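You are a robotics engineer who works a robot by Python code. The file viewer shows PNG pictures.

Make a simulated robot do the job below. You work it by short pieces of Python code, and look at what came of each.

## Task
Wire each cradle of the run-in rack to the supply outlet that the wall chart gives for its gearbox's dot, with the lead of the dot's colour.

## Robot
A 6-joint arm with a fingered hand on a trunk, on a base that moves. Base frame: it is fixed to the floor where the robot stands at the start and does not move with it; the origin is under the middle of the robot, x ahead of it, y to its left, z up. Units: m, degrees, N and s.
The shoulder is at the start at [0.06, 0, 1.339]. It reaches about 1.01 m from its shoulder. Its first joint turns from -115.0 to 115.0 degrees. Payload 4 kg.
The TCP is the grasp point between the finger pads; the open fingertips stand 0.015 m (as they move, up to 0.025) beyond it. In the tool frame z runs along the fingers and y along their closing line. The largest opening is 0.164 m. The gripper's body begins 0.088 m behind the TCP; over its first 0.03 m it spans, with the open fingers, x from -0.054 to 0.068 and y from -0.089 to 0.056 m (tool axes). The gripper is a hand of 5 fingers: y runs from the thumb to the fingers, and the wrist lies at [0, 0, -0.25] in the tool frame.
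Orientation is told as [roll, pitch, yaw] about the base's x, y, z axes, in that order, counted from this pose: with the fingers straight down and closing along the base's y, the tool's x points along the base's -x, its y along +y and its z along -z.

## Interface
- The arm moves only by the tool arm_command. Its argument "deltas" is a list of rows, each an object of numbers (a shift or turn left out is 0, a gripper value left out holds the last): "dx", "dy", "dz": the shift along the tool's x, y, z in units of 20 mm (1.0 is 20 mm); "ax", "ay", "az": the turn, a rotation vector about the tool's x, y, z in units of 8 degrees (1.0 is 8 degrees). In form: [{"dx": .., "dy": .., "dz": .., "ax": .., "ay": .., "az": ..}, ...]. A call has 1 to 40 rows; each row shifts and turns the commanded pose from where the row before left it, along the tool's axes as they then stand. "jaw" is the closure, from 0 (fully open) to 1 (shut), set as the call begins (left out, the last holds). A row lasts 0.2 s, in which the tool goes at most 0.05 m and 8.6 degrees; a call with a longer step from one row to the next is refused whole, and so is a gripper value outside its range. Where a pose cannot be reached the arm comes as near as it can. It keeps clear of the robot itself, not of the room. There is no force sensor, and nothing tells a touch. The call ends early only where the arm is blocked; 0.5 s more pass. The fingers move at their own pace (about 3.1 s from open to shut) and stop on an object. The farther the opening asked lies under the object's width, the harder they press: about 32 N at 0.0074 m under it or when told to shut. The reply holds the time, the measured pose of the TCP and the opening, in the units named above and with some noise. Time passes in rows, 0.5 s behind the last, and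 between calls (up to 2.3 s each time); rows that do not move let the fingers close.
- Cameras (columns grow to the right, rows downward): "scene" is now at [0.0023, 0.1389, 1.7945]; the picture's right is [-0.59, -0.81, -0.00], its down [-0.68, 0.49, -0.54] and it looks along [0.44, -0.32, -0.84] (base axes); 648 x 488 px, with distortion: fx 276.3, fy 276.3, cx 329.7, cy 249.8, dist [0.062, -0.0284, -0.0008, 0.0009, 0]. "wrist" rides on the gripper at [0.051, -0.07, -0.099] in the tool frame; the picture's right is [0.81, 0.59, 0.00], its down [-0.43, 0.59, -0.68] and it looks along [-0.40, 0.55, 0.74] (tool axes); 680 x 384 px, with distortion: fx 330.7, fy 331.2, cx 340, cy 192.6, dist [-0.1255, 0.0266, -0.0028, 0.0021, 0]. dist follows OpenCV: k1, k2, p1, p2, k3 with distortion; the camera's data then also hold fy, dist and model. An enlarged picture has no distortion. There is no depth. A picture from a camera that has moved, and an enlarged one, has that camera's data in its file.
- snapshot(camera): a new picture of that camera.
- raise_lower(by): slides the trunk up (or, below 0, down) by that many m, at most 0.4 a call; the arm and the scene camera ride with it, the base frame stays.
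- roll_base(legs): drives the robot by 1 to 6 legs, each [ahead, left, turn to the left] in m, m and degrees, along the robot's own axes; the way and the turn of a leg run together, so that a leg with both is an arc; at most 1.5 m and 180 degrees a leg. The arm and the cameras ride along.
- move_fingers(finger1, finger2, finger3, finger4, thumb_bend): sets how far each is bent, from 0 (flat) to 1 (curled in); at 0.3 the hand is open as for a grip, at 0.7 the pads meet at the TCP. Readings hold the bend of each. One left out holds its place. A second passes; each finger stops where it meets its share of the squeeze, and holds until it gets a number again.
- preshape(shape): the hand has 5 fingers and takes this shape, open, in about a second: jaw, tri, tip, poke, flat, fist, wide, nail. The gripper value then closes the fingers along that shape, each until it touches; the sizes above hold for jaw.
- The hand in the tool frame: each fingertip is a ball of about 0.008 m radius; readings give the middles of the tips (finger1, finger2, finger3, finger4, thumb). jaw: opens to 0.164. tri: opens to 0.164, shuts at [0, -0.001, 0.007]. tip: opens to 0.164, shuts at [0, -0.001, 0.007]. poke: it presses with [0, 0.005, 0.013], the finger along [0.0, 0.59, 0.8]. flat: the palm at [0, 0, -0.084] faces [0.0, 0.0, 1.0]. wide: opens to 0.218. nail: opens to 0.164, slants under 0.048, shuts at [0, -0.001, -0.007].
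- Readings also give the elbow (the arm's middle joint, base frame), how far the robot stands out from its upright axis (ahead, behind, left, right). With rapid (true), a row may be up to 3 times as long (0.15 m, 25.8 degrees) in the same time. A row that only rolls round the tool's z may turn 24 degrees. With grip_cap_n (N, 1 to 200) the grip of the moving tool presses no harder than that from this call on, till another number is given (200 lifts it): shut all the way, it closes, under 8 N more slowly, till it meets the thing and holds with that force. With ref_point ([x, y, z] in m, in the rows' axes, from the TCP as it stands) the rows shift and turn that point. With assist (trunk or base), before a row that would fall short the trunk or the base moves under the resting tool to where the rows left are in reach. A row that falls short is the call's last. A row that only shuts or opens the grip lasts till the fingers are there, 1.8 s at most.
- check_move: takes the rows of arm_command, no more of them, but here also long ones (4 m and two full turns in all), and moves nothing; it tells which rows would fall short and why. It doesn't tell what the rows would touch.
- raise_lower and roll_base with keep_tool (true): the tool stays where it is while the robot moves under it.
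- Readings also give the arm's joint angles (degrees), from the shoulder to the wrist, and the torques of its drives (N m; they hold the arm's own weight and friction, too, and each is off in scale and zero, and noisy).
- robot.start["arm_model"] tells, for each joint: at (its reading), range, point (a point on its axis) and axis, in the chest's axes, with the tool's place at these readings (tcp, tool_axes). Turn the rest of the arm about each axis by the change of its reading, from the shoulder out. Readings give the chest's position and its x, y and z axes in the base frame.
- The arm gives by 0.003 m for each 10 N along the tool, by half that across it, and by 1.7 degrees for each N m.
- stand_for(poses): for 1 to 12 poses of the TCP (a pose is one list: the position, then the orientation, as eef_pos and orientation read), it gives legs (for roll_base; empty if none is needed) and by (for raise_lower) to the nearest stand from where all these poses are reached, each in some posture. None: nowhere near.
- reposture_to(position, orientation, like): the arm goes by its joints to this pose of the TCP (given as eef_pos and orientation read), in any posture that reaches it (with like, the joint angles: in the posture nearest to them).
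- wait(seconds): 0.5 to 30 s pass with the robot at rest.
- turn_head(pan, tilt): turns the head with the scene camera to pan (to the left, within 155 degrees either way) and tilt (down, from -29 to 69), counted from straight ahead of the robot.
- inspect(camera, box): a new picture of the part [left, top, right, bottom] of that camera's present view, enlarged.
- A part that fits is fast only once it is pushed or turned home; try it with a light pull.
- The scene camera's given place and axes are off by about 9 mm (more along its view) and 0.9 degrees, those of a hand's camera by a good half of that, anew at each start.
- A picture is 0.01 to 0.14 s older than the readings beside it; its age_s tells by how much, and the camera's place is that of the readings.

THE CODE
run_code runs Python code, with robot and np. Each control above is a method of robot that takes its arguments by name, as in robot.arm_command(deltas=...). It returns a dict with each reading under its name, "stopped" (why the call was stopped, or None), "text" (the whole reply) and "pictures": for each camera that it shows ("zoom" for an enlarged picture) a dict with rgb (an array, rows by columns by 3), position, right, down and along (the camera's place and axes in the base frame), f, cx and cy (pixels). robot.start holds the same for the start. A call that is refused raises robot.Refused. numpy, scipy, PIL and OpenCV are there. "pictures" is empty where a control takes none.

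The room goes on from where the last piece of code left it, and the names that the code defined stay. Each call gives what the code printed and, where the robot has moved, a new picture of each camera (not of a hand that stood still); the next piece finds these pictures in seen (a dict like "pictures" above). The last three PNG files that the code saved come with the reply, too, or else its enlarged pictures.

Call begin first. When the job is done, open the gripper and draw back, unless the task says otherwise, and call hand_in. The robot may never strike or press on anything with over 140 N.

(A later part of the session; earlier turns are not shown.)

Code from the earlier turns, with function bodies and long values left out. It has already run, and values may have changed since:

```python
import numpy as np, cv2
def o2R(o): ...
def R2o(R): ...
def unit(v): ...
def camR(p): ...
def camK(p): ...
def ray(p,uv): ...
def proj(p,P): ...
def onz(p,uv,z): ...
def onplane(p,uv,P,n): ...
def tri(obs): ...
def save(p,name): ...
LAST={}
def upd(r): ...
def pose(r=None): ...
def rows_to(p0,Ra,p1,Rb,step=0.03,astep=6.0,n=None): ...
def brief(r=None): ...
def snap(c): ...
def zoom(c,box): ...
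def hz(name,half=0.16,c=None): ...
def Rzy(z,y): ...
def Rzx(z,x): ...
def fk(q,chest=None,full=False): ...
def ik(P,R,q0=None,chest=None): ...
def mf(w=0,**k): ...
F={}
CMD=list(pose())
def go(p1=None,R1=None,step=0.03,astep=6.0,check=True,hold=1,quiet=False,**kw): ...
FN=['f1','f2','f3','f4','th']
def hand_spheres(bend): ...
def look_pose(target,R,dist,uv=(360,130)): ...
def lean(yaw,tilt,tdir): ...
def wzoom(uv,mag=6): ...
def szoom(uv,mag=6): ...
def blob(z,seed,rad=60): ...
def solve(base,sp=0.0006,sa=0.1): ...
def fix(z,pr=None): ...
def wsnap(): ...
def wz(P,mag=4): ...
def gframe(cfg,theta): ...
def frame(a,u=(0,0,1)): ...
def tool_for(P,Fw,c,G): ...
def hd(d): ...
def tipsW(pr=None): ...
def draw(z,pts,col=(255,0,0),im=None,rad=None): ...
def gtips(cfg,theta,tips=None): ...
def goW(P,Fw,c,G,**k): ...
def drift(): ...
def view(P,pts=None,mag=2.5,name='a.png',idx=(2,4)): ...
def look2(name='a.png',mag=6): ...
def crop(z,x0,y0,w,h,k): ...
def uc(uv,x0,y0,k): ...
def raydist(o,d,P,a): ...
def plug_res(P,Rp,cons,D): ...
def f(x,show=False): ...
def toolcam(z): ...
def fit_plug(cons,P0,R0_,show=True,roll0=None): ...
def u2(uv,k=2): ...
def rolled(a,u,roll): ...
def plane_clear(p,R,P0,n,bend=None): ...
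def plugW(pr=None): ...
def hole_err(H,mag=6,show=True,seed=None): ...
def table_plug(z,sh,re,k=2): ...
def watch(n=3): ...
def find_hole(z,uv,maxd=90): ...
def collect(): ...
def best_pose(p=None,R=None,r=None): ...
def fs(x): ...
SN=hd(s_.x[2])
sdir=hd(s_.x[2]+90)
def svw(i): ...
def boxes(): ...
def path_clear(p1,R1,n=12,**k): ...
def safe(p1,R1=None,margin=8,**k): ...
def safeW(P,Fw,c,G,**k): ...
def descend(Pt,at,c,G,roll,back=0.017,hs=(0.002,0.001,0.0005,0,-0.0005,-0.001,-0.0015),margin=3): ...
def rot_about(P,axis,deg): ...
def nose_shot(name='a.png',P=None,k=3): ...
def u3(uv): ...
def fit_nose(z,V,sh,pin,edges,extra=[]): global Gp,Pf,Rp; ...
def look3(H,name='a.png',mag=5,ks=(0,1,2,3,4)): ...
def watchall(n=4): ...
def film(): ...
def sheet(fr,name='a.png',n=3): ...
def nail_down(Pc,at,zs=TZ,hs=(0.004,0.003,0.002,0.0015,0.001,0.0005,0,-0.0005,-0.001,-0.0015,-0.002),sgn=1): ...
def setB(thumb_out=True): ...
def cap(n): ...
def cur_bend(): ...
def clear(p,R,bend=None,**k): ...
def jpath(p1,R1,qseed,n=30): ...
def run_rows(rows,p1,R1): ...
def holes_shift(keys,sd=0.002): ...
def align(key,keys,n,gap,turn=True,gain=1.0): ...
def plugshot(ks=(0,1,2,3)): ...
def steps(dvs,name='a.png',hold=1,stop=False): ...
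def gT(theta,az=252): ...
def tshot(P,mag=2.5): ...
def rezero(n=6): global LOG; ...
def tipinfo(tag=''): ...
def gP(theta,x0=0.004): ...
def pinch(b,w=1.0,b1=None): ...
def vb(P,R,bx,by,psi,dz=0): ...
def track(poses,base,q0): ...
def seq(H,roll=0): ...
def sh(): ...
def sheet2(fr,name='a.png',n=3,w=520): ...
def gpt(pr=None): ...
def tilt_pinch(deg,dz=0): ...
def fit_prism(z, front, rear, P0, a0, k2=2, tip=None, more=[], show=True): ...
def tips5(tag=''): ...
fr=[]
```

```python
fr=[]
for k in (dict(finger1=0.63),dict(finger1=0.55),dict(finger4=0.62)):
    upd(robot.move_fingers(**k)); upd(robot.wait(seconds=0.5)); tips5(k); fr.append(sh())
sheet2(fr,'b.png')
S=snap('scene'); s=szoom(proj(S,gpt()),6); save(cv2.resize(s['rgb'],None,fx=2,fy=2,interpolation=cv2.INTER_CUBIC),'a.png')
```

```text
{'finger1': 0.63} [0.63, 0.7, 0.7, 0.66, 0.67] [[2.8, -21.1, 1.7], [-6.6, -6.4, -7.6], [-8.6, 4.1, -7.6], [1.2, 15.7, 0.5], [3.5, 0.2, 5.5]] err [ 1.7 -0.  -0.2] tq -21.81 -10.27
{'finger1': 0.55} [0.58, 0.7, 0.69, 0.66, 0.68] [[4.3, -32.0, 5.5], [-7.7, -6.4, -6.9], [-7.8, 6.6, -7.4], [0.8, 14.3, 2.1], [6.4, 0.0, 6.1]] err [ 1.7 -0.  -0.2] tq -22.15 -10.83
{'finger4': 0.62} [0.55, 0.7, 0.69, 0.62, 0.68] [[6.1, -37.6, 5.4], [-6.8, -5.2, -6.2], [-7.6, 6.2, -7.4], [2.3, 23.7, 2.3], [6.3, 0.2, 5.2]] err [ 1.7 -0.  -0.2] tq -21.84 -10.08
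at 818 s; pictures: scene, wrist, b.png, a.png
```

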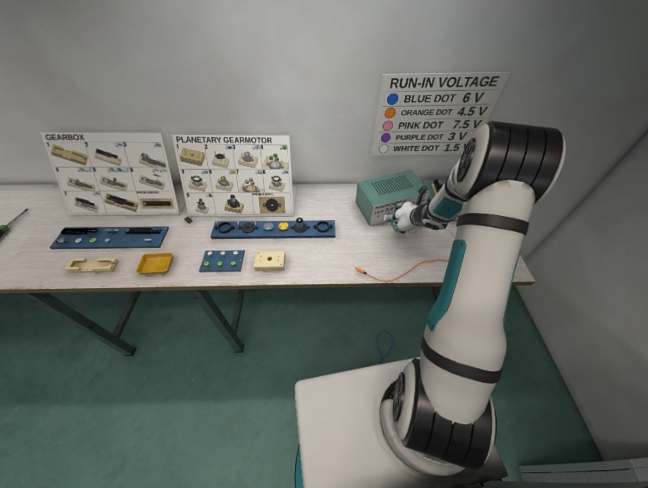

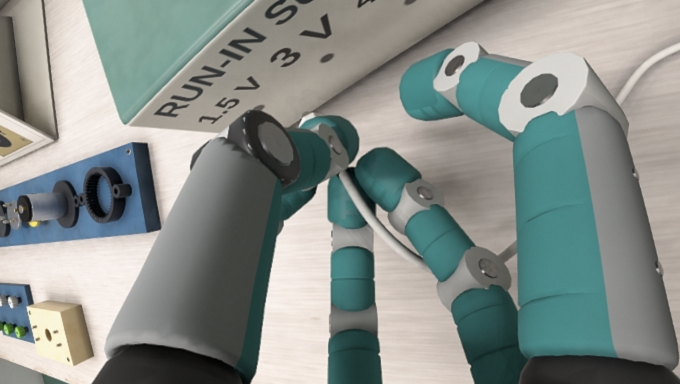

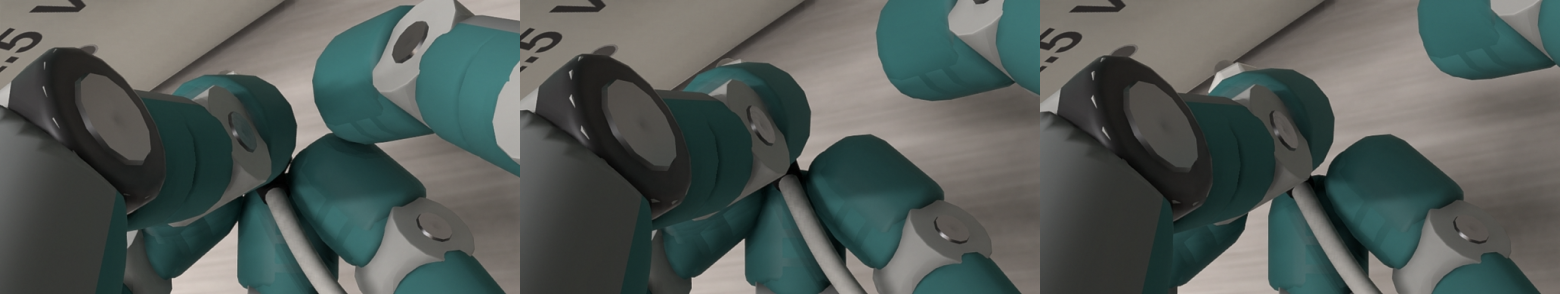

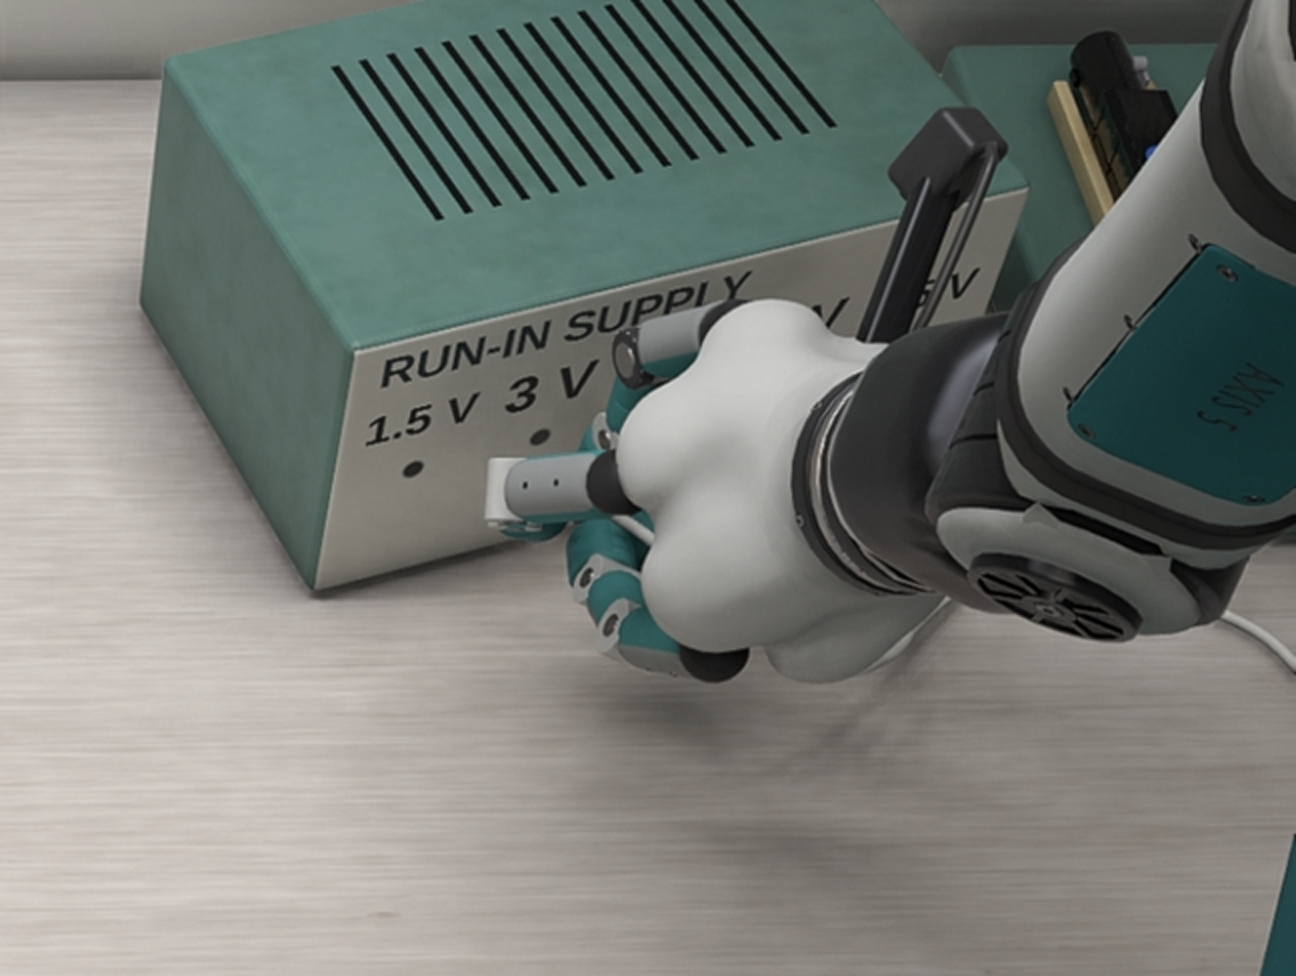

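```python
for i in range(2):
    upd(robot.wait(seconds=1)); tips5()
c,G=np.array([0,0,0.007]),gP(0)[1]
def handW(g,tdir,tau,**k):
    # hand with thumb side toward heading tdir, leaning back by tau from vertical; g = place of the fingertip centre
    return safeW(np.array(g),frame(hd(tdir)),np.array([0,0,0.007]),gP(90-tau)[1],**k)
g=gpt()
handW([0.56,-0.15,0.875],20,0,step=0.01,astep=3,hold=2); tips5()
S=snap('scene'); s=szoom(proj(S,gpt()-[0,0,0.01]),6); save(cv2.resize(s['rgb'],None,fx=2,fy=2,interpolation=cv2.INTER_CUBIC),'a.png')
```

```text
[0.55, 0.7, 0.69, 0.62, 0.69] [[6.1, -37.6, 5.4], [-6.8, -5.2, -6.2], [-8.6, 6.0, -7.8], [2.3, 23.7, 2.3], [7.4, -0.3, 5.7]] err [ 1.7 -0.  -0.2] tq -22.46 -10.18
 [0.55, 0.7, 0.69, 0.62, 0.68] [[6.1, -37.6, 5.4], [-6.8, -5.2, -6.2], [-8.6, 6.0, -7.8], [2.3, 23.7, 2.3], [5.8, 0.7, 5.4]] err [ 1.7 -0.  -0.2] tq -22.44 -9.87
t 823.6 err mm [ 1.7 -0.2 -1.1] deg [-0.23  0.34 -0.1 ] q [17.4, 45.2, 0.0, 84.5, -0.2, 50.3, 142.8] chest [-0.0839, 0.0341, 1.1389]
 [0.55, 0.7, 0.69, 0.62, 0.68] [[0.0, -37.6, 12.2], [-0.3, -5.2, -5.2], [-0.3, 6.0, -7.6], [-0.3, 23.7, 7.2], [-0.2, 0.7, 11.9]] err [ 1.7 -0.2 -1.1] tq -24.29 -11.88
at 824 s; pictures: scene, wrist, a.png
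```

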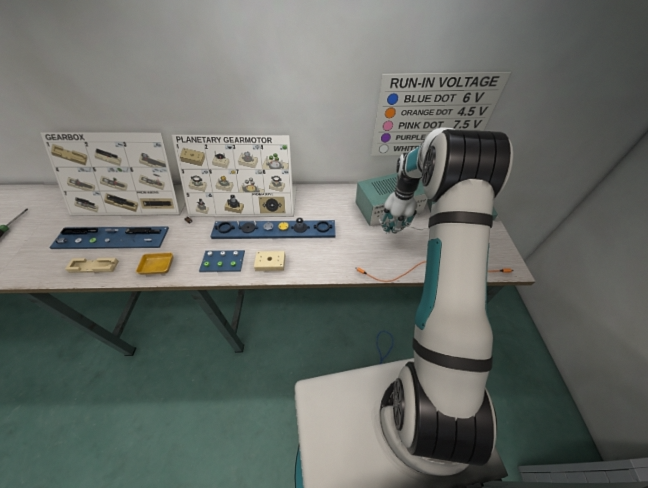

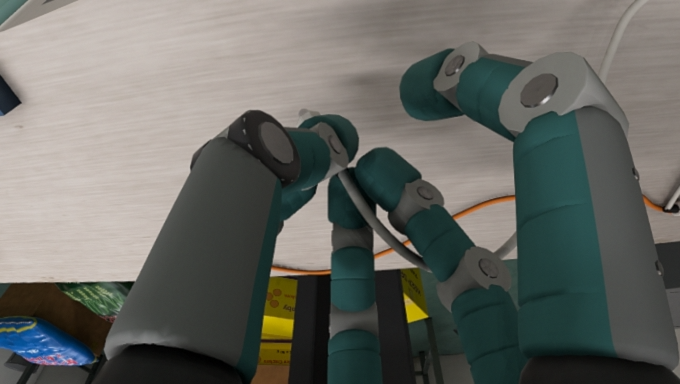

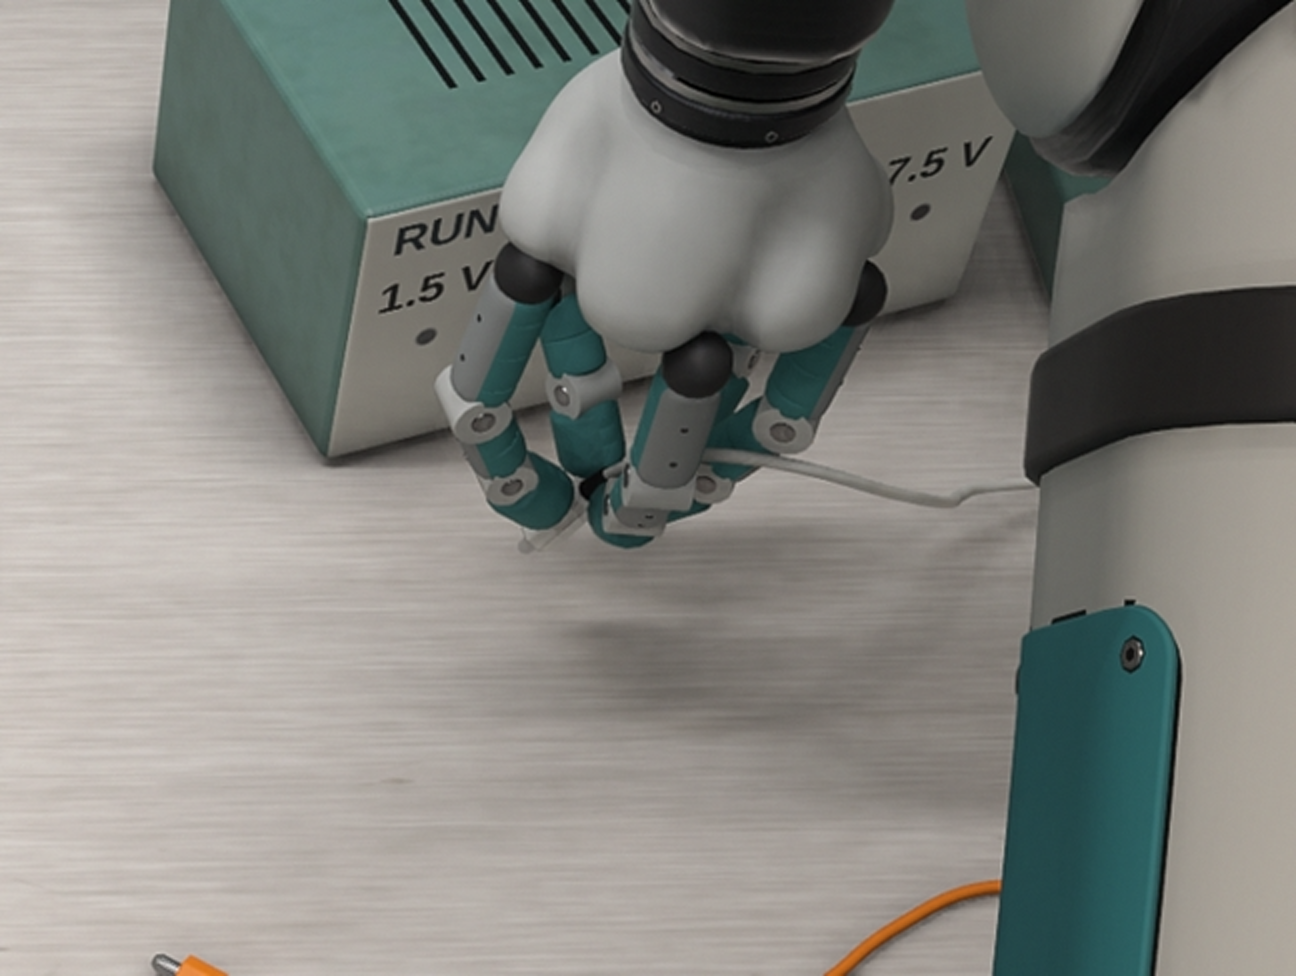

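```python
go(hold=2,quiet=True)
S=snap('scene'); s=szoom(proj(S,gpt()-[0,0,0.01]),6); save(cv2.resize(s['rgb'][150:350,180:420],None,fx=4,fy=4,interpolation=cv2.INTER_CUBIC),'b.png')
zz=fix(wzoom((318,130),6)); save(cv2.resize(zz['rgb'],None,fx=2,fy=2,interpolation=cv2.INTER_CUBIC),'a.png')
print([proj(s,t).round(1) for t in tipsW()])
```

```text
[array([366.6, 193.6]), array([343.9, 233. ]), array([330.8, 241. ]), array([290.7, 236. ]), array([316.4, 217.2])]
at 826 s; pictures: scene, wrist, b.png, a.png
```

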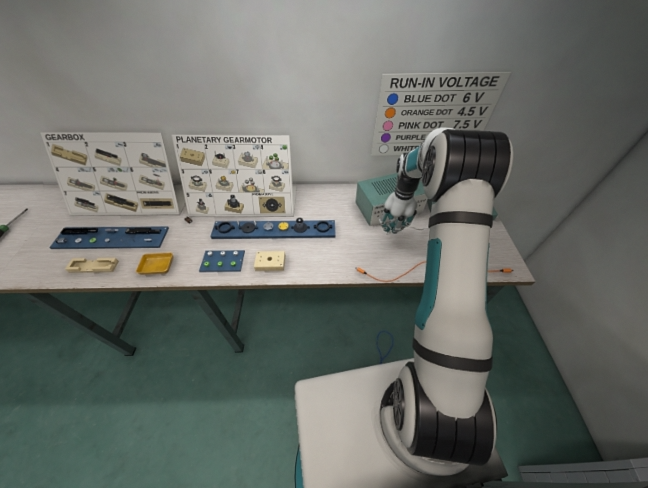

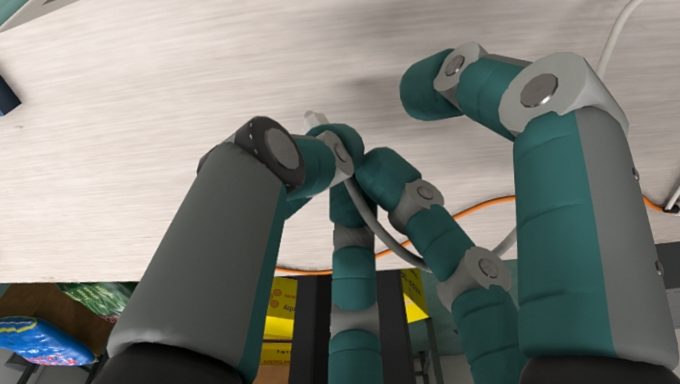

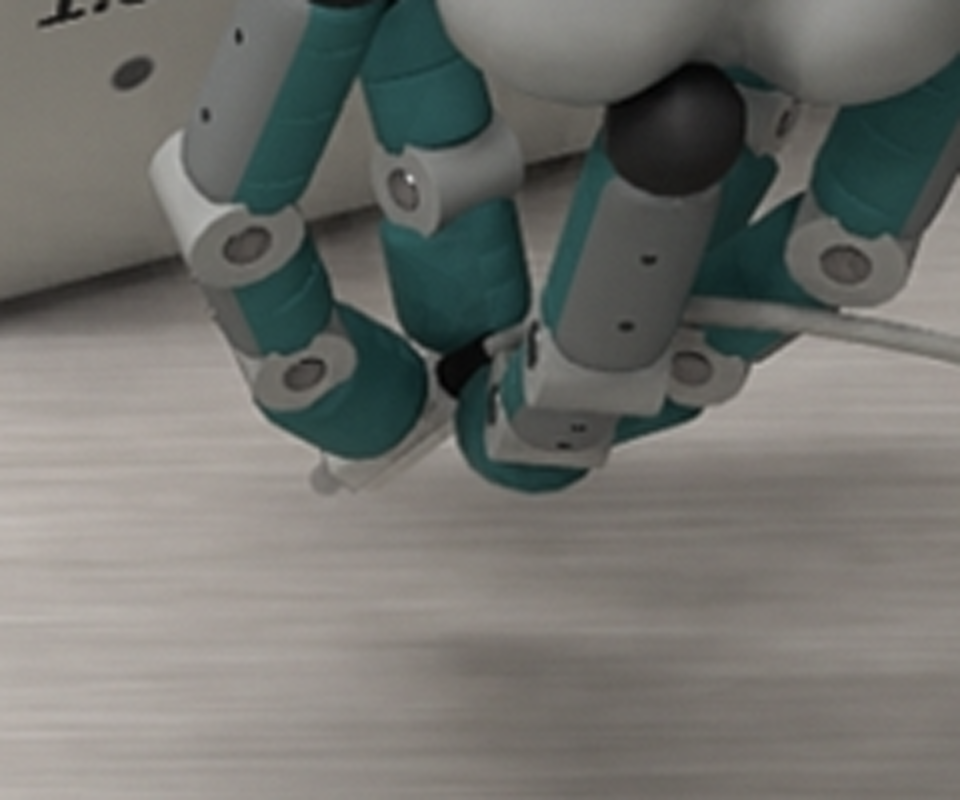

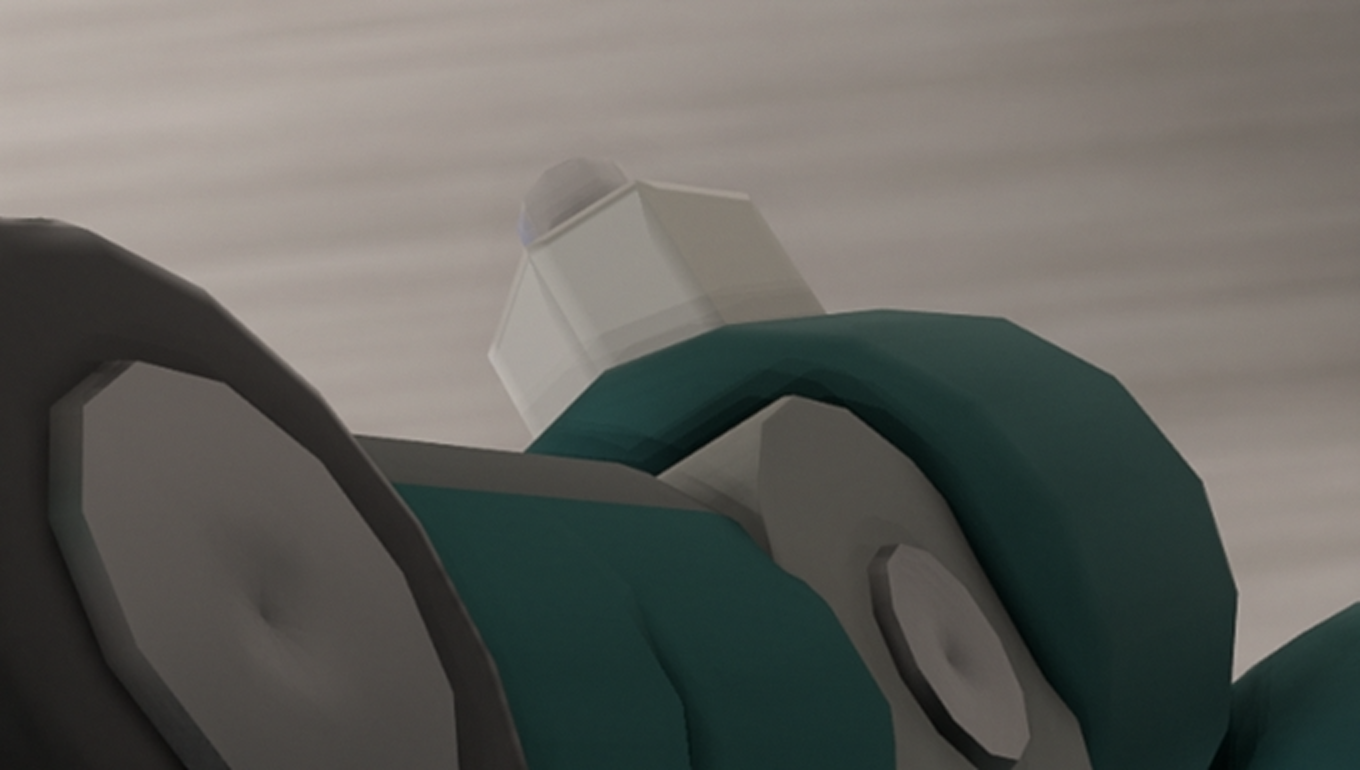

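```python
X=tri([(zz,(575/2,215/2)),(s,(279.5,254.5))]); print(X)
X=X[0] if isinstance(X,tuple) else X
p,R=best_pose(); xt=R.T@(X-p); print('tool',xt*1000)
d=xt-np.array([-0.002,-0.002,0.005]); print('dir',unit(d),np.linalg.norm(d),'theta',np.degrees(np.arccos(unit(d)[2])),'az',np.degrees(np.arctan2(d[1],d[0])))
```

```text
(array([ 0.5729, -0.1303,  0.8428]), array([0.0021, 0.0021]))
tool [-14.9549 -17.463   38.267 ]
dir [-0.333  -0.3975  0.8551] 0.03890534364097809 theta 31.23198827966781 az -129.95632955382834
at 826 s; pictures: none, as the robot has not moved
```

```python
fr=[]
for i in range(6):
    upd(robot.arm_command(deltas=[{}])); print(LAST['bend'],[LAST['fingertips'][i] for i in (1,2,4)]); fr.append(sh())
sheet2(fr)
```

```text
[0.55, 0.7, 0.7, 0.62, 0.68] [[0.0056, 0.0061, 0.0075], [-0.0046, 0.0061, 0.0064], [0.0, -0.0126, 0.0081]]
[0.55, 0.69, 0.68, 0.62, 0.68] [[0.0065, 0.0066, 0.0071], [-0.0071, 0.0078, 0.008], [-0.0001, -0.0082, 0.0047]]
[0.55, 0.69, 0.69, 0.62, 0.68] [[0.0061, 0.0064, 0.0073], [-0.006, 0.0068, 0.0066], [0.0005, -0.0133, 0.0074]]
[0.55, 0.69, 0.69, 0.62, 0.68] [[0.0061, 0.0064, 0.0073], [-0.006, 0.0068, 0.0066], [-0.0002, -0.0118, 0.0074]]
[0.55, 0.69, 0.69, 0.62, 0.68] [[0.0061, 0.0064, 0.0073], [-0.006, 0.0068, 0.0066], [-0.0002, -0.0118, 0.0074]]
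[0.55, 0.69, 0.69, 0.62, 0.68] [[0.0061, 0.0064, 0.0073], [-0.006, 0.0068, 0.0066], [-0.0002, -0.0118, 0.0074]]
at 829 s; pictures: scene, wrist, a.png
```

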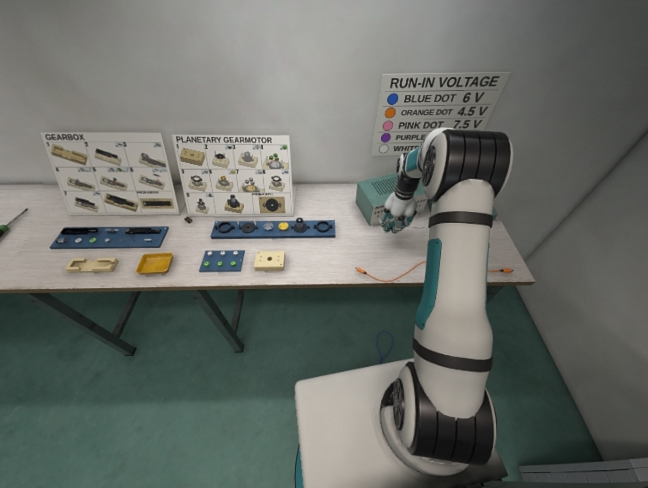

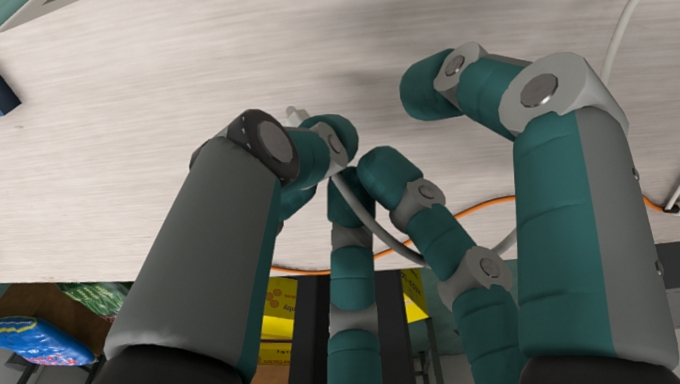

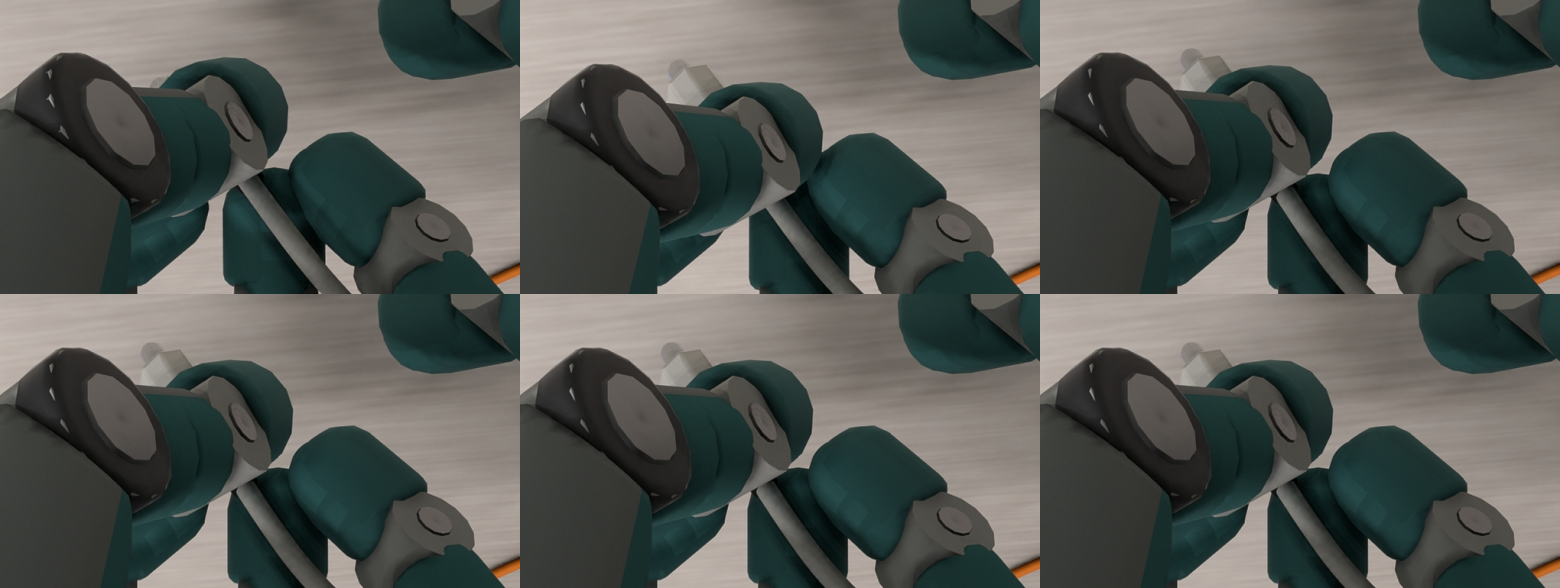

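```python
upd(robot.wait(seconds=1)); print(LAST['fingertips'])
S=snap('scene'); s=szoom(proj(S,gpt()-[0,0,0.01]),6); save(cv2.resize(s['rgb'][150:350,180:420],None,fx=4,fy=4,interpolation=cv2.INTER_CUBIC),'b.png')
zz=toolcam(wzoom((318,140),6)); save(cv2.resize(zz['rgb'],None,fx=2,fy=2,interpolation=cv2.INTER_CUBIC),'a.png')
print([proj(s,t).round(1) for t in tipsW()])
```

```text
[[0.0376, -0.0122, 0.007], [0.0061, 0.0064, 0.0073], [-0.006, 0.0068, 0.0066], [-0.0237, -0.0072, 0.0067], [-0.0002, -0.0118, 0.0074]]
[array([366.6, 193.6]), array([344.9, 232.7]), array([329.4, 239.9]), array([290.7, 236. ]), array([317.2, 217.4])]
at 830 s; pictures: scene, wrist, b.png, a.png
```

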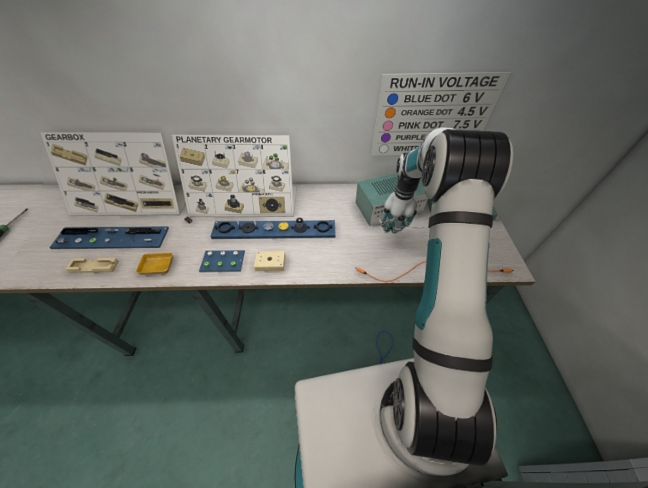

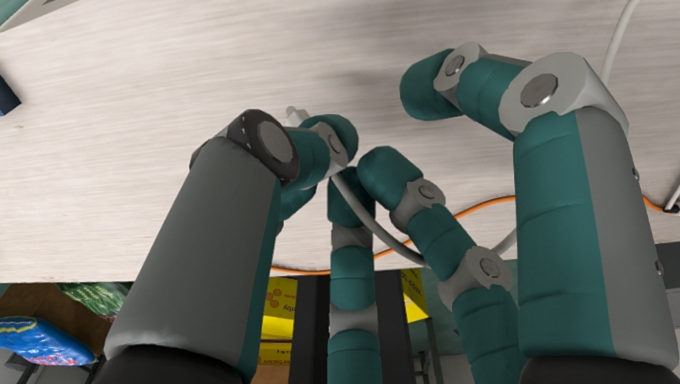

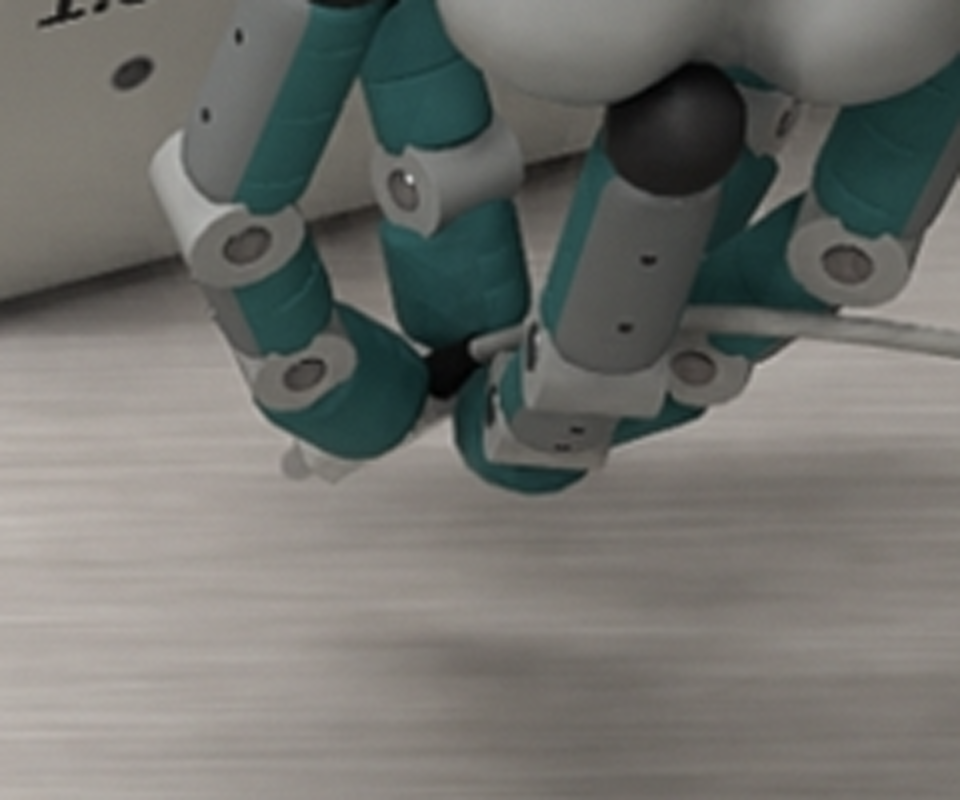

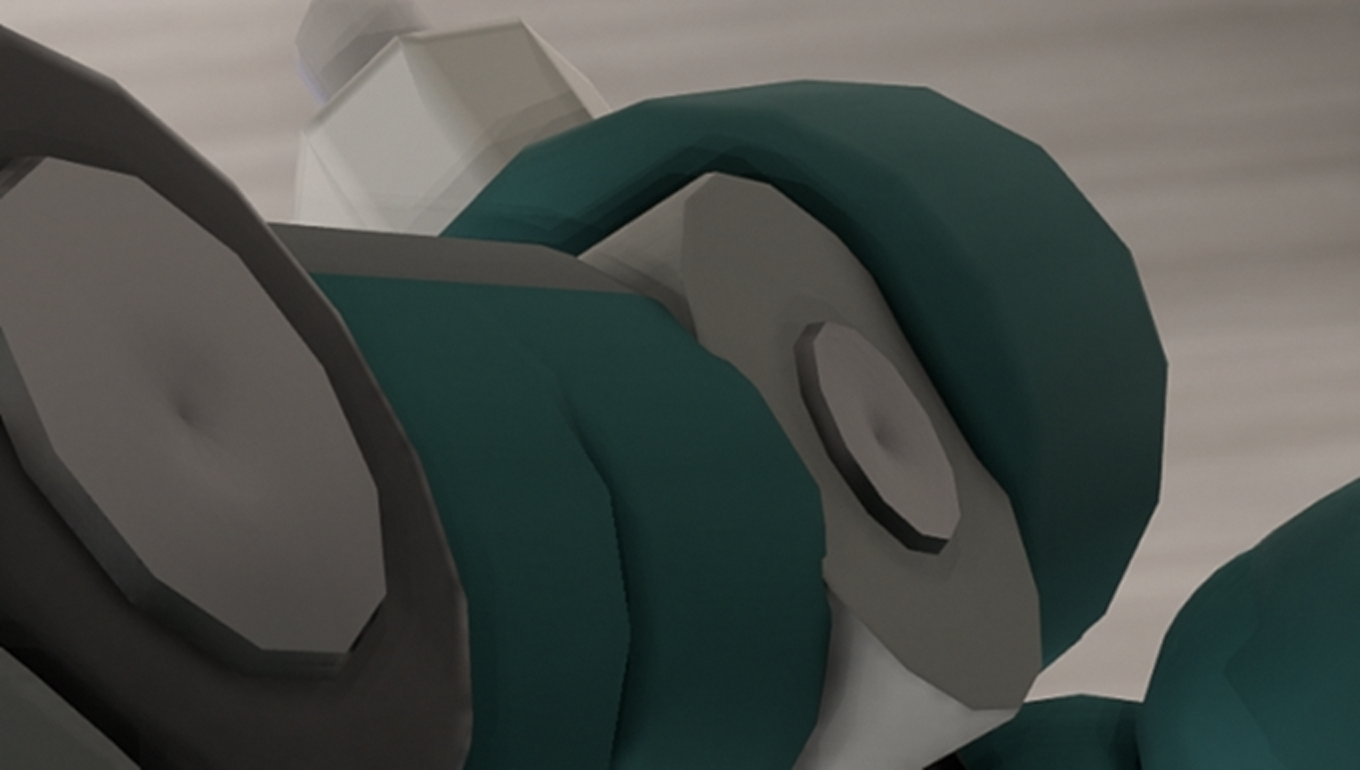

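```python
zz=toolcam(wzoom((300,120),6)); save(cv2.resize(zz['rgb'][40:340,190:490],None,fx=4,fy=4,interpolation=cv2.INTER_CUBIC),'a.png')
```

```text
at 830 s; pictures: a.png
```

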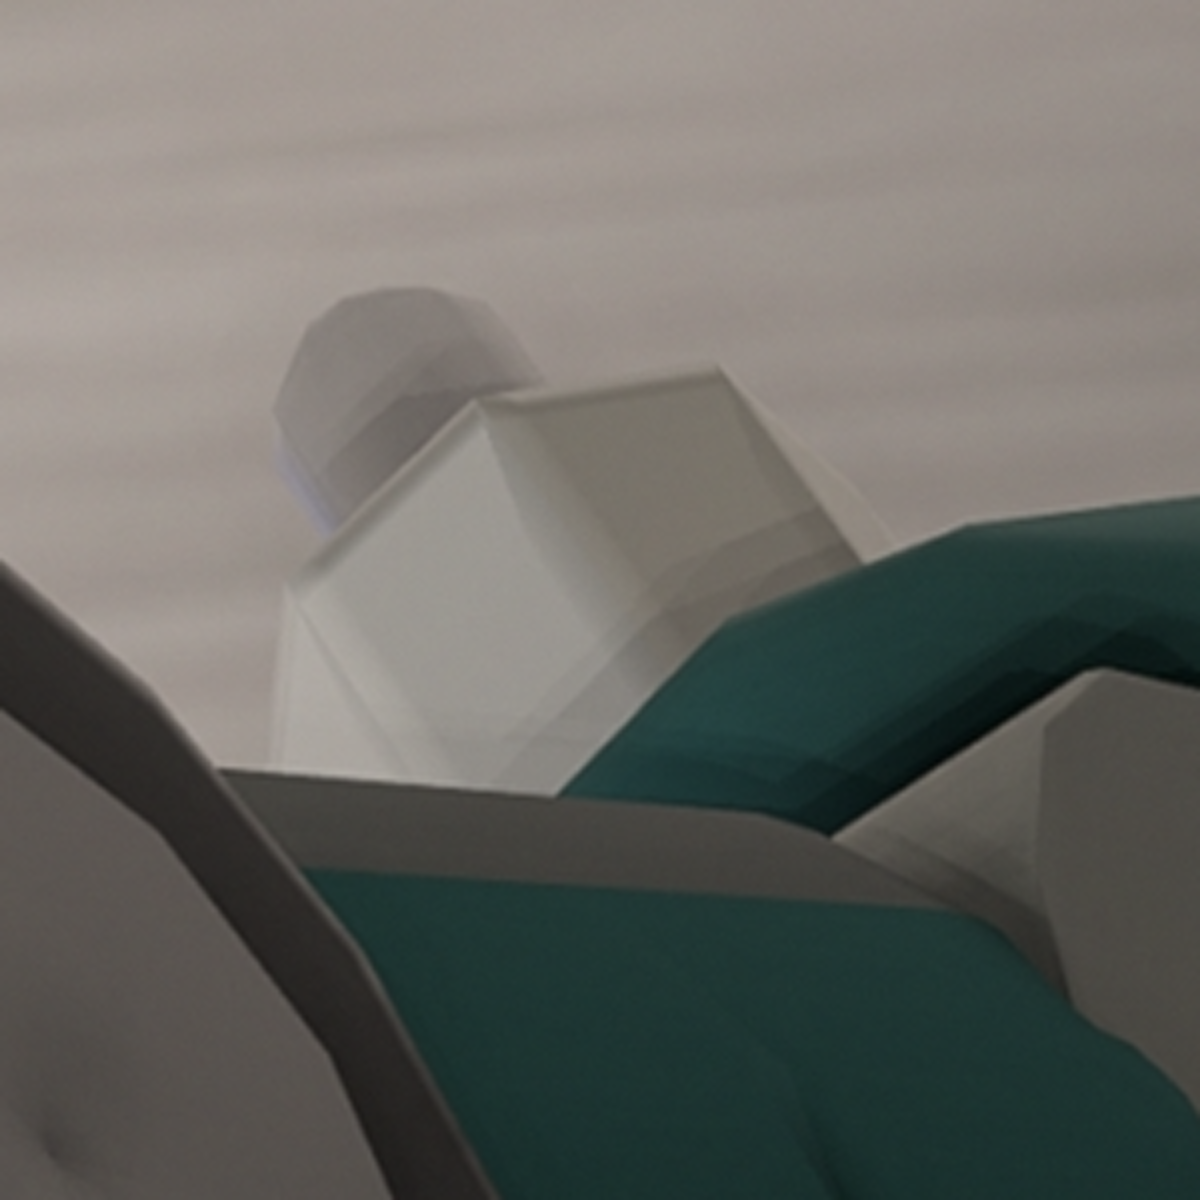

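```python
u4=lambda uv:np.array([190+(uv[0]+.5)/4-.5,40+(uv[1]+.5)/4-.5])
stool=dict(s); p,R=best_pose()
stool.update(position=R.T@(np.array(s['position'])-p),right=R.T@np.array(s['right']),down=R.T@np.array(s['down']),along=R.T@np.array(s['along']))
offs=np.array([-18,15.5])
us=lambda uv:np.array([180+uv[0]/4,150+uv[1]/4])-offs
for sg in (1,-1):
    cons=[(zz,'v',u4(uv),sg*k) for k,uv in {0:(286,586),1:(478,397),2:(718,366),3:(853,481)}.items()]+[(zz,'e',u4((420,780)),0),(zz,'e',u4((862,562)),2*sg),(zz,'e',u4((660,655)),sg)]
    cons+=[(zz,'sh',u4((274,412))),(zz,'sh',u4((487,304))),(zz,'pin',u4((330,530))),(zz,'pin',u4((540,382)))]
    cons+=[(stool,'ax',us((296,465)),0.008,0.4),(stool,'ax',us((470,350)),-0.036,0.4)]
    a0=unit(np.array([-0.45,-0.4,0.8]))
    Pf,Rp=fit_plug(cons,np.array([-0.015,-0.015,0.03]),frame(a0,[0,0,-1]))
    a=Rp[:,0]; print('theta',np.degrees(np.arccos(a[2])),'az',np.degrees(np.arctan2(a[1],a[0])))
    for i,t in enumerate(np.array(LAST['fingertips'])):
        v=t-Pf; print('  ',FN[i],'along',round(v@a*1000,1),'perp',round(np.linalg.norm(np.cross(v,a))*1000,1))
    if sg==1: keep=(Pf,Rp)
```

```text
front [-0.017  -0.0194  0.0327] axis [-0.2493 -0.5053  0.8261] rms 2.01 sd mm [0.14 0.11 0.3 ] deg [0.2 0.1 0.3]
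theta 34.29693340336117 az -116.2574570967728
   f1 along -38.5 perp 47.0
   f2 along -39.8 perp 16.1
   f3 along -37.5 perp 8.8
   f4 along -26.0 perp 14.0
   th along -28.9 perp 12.0
front [-0.0136 -0.0222  0.0253] axis [ 0.2525 -0.9319 -0.2604] rms 7.31 sd mm [0.13 0.11 0.29] deg [0.3 0.2 0.4]
theta 105.09508406842126 az -74.83930480723481
   f1 along 8.4 perp 54.7
   f2 along -16.9 perp 35.3
   f3 along -20.2 perp 29.0
   f4 along -11.6 perp 23.2
   th along -1.6 perp 24.6
at 830 s; pictures: none, as the robot has not moved
```

```python
Pf,Rp=keep; a=Rp[:,0]; azp=np.degrees(np.arctan2(a[1],a[0]))-5
tip_t=Pf+a*0.009
Gx=gT(90-22,azp)[1]
Ptip=F['s15']-sdir*0.045+SN*0.047; Ptip[2]=0.9165
def tipgo(P,**k): return safeW(P,frame(SN),tip_t,Gx,**k)
g=gpt(); safe(CMD[0]+[0,0,0.11],step=0.01,quiet=True)
print(ik(*tool_for(Ptip,frame(SN),tip_t,Gx)),clear(*tool_for(Ptip,frame(SN),tip_t,Gx)))
tipgo(Ptip+[0,0,0.03],step=0.01,astep=3,hold=2)
fr=[sh()]
for h in (0.01,0.004,0.0):
    tipgo(Ptip+[0,0,h],step=0.003,hold=2,quiet=True,margin=3); tips5(h); fr.append(sh())
sheet2(fr,n=4,w=400)
```

```text
(array([ 20.1,  43.7,   0. ,  80.1,  17.2,  37.9, 170.6]), 0.0) [(9.4, 'supply', 'f2.3.00'), (123.1, 'table', 'f2.3.00'), (159.7, 'rack', 'f1.2.00'), (176.8, 'cradlerL', 'f1.2.00')]
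t 836.3 err mm [ 1.  -1.1 -0.2] deg [-0.11  0.31  0.11] q [20.0, 41.5, 0.0, 79.2, 15.6, 41.0, 172.4] chest [-0.0839, 0.034, 1.1389]
0.01 [0.55, 0.69, 0.69, 0.62, 0.68] [[0.0, -37.6, 12.2], [0.3, -6.1, -6.4], [-0.4, 6.0, -6.8], [-0.3, 23.7, 7.2], [0.4, 0.2, 11.8]] err [ 0.8 -0.8  0.3] tq -25.66 -14.14
0.004 [0.55, 0.69, 0.69, 0.62, 0.68] [[0.0, -37.6, 12.2], [0.3, -6.1, -6.4], [-0.4, 6.0, -6.8], [-0.3, 23.7, 7.2], [0.4, 0.2, 11.8]] err [ 0.6 -0.5 -1. ] tq -25.84 -12.56
0.0 [0.55, 0.69, 0.69, 0.62, 0.68] [[0.0, -37.6, 12.2], [0.3, -6.1, -6.4], [-0.4, 6.0, -6.8], [-0.3, 23.7, 7.2], [0.4, 0.2, 11.8]] err [ 0.7 -0.9 -0.7] tq -25.43 -13.98
at 840 s; pictures: scene, wrist, a.png
```

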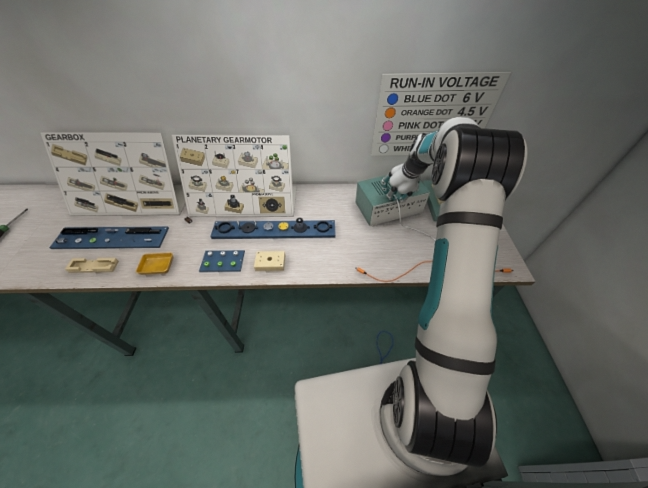

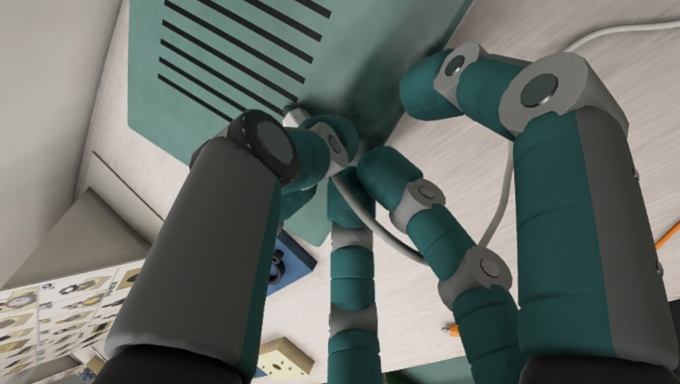

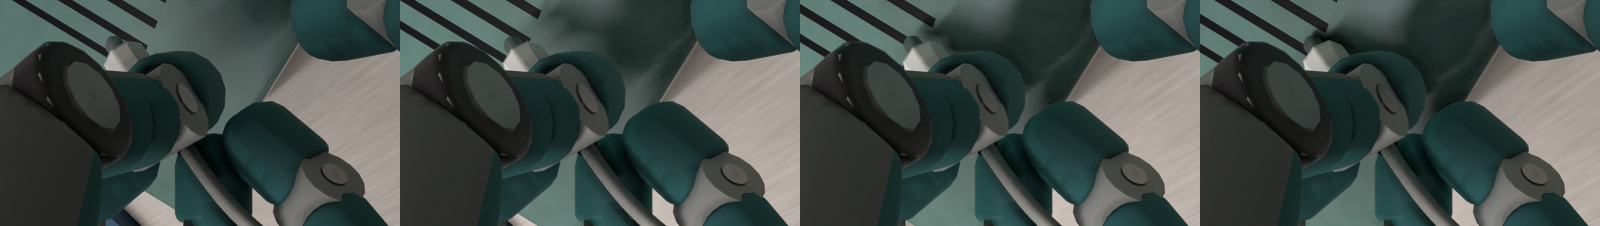

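```python
Ptip=Ptip+SN*0.008
tipgo(Ptip+[0,0,0.002],step=0.003,hold=1,quiet=True,margin=3); tipgo(Ptip-[0,0,0.001],step=0.003,hold=2,quiet=True,margin=3)
fr=[sh()]
for k in (dict(thumb_bend=0.62),dict(thumb_bend=0.45),dict(finger2=0.66,finger3=0.66)):
    upd(robot.move_fingers(**k)); upd(robot.wait(seconds=0.5)); tips5(k); fr.append(sh())
sheet2(fr,n=2,w=680)
```

```text
{'thumb_bend': 0.62} [0.55, 0.69, 0.69, 0.62, 0.62] [[0.0, -37.6, 12.2], [0.3, -6.1, -6.4], [-0.4, 6.0, -6.8], [-0.3, 23.7, 7.2], [0.3, -0.6, 23.4]] err [ 1.5 -2.2 -1. ] tq -25.99 -13.56
{'thumb_bend': 0.45} [0.55, 0.69, 0.69, 0.62, 0.45] [[0.0, -37.6, 12.2], [0.3, -6.1, -6.4], [-0.4, 6.0, -6.8], [-0.3, 23.7, 7.2], [-1.2, 0.2, 59.1]] err [ 1.5 -2.2 -1. ] tq -26.28 -13.39
{'finger2': 0.66, 'finger3': 0.66} [0.55, 0.66, 0.66, 0.62, 0.45] [[0.0, -37.6, 12.2], [-0.6, -9.9, -13.0], [0.4, 9.0, -12.5], [-0.3, 23.7, 7.2], [-0.5, 0.2, 59.6]] err [ 1.5 -2.2 -1. ] tq -26.04 -12.77
at 847 s; pictures: scene, wrist, a.png
```

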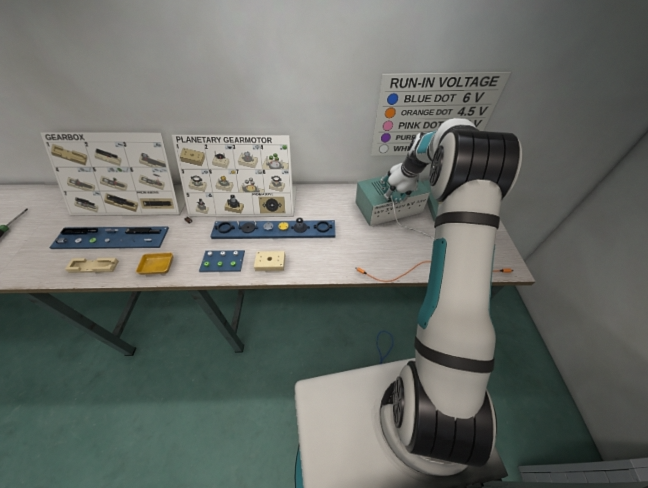

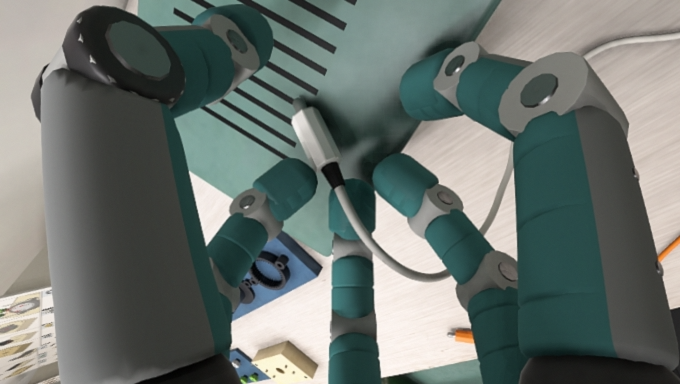

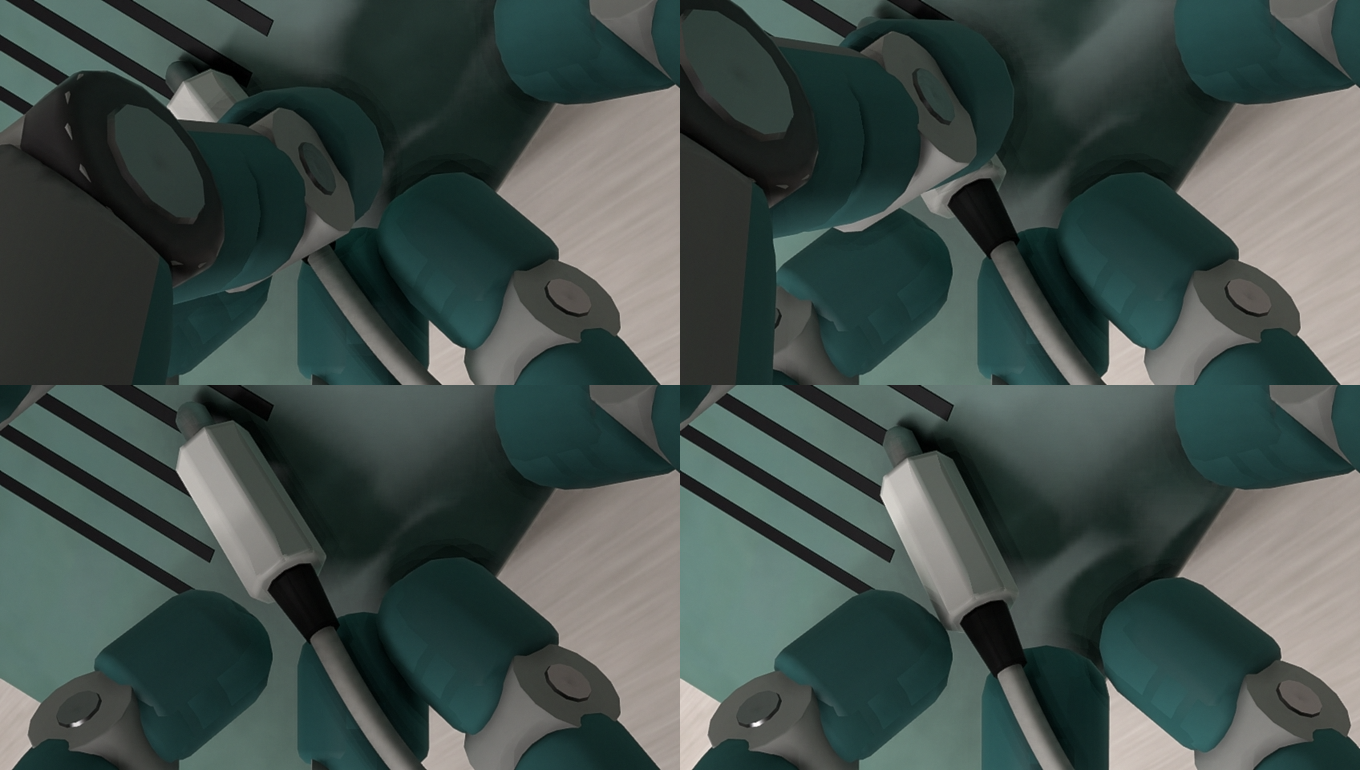

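```python
go(hold=2,quiet=True)
zz=fix(wzoom((322,140),4)); save(cv2.resize(zz['rgb'],None,fx=2,fy=2,interpolation=cv2.INTER_CUBIC),'a.png')
S=snap('scene'); s=szoom(proj(S,gpt()),6); save(cv2.resize(s['rgb'][120:380,150:470],None,fx=3,fy=3,interpolation=cv2.INTER_CUBIC),'b.png')
```

```text
at 848 s; pictures: scene, wrist, a.png, b.png
```

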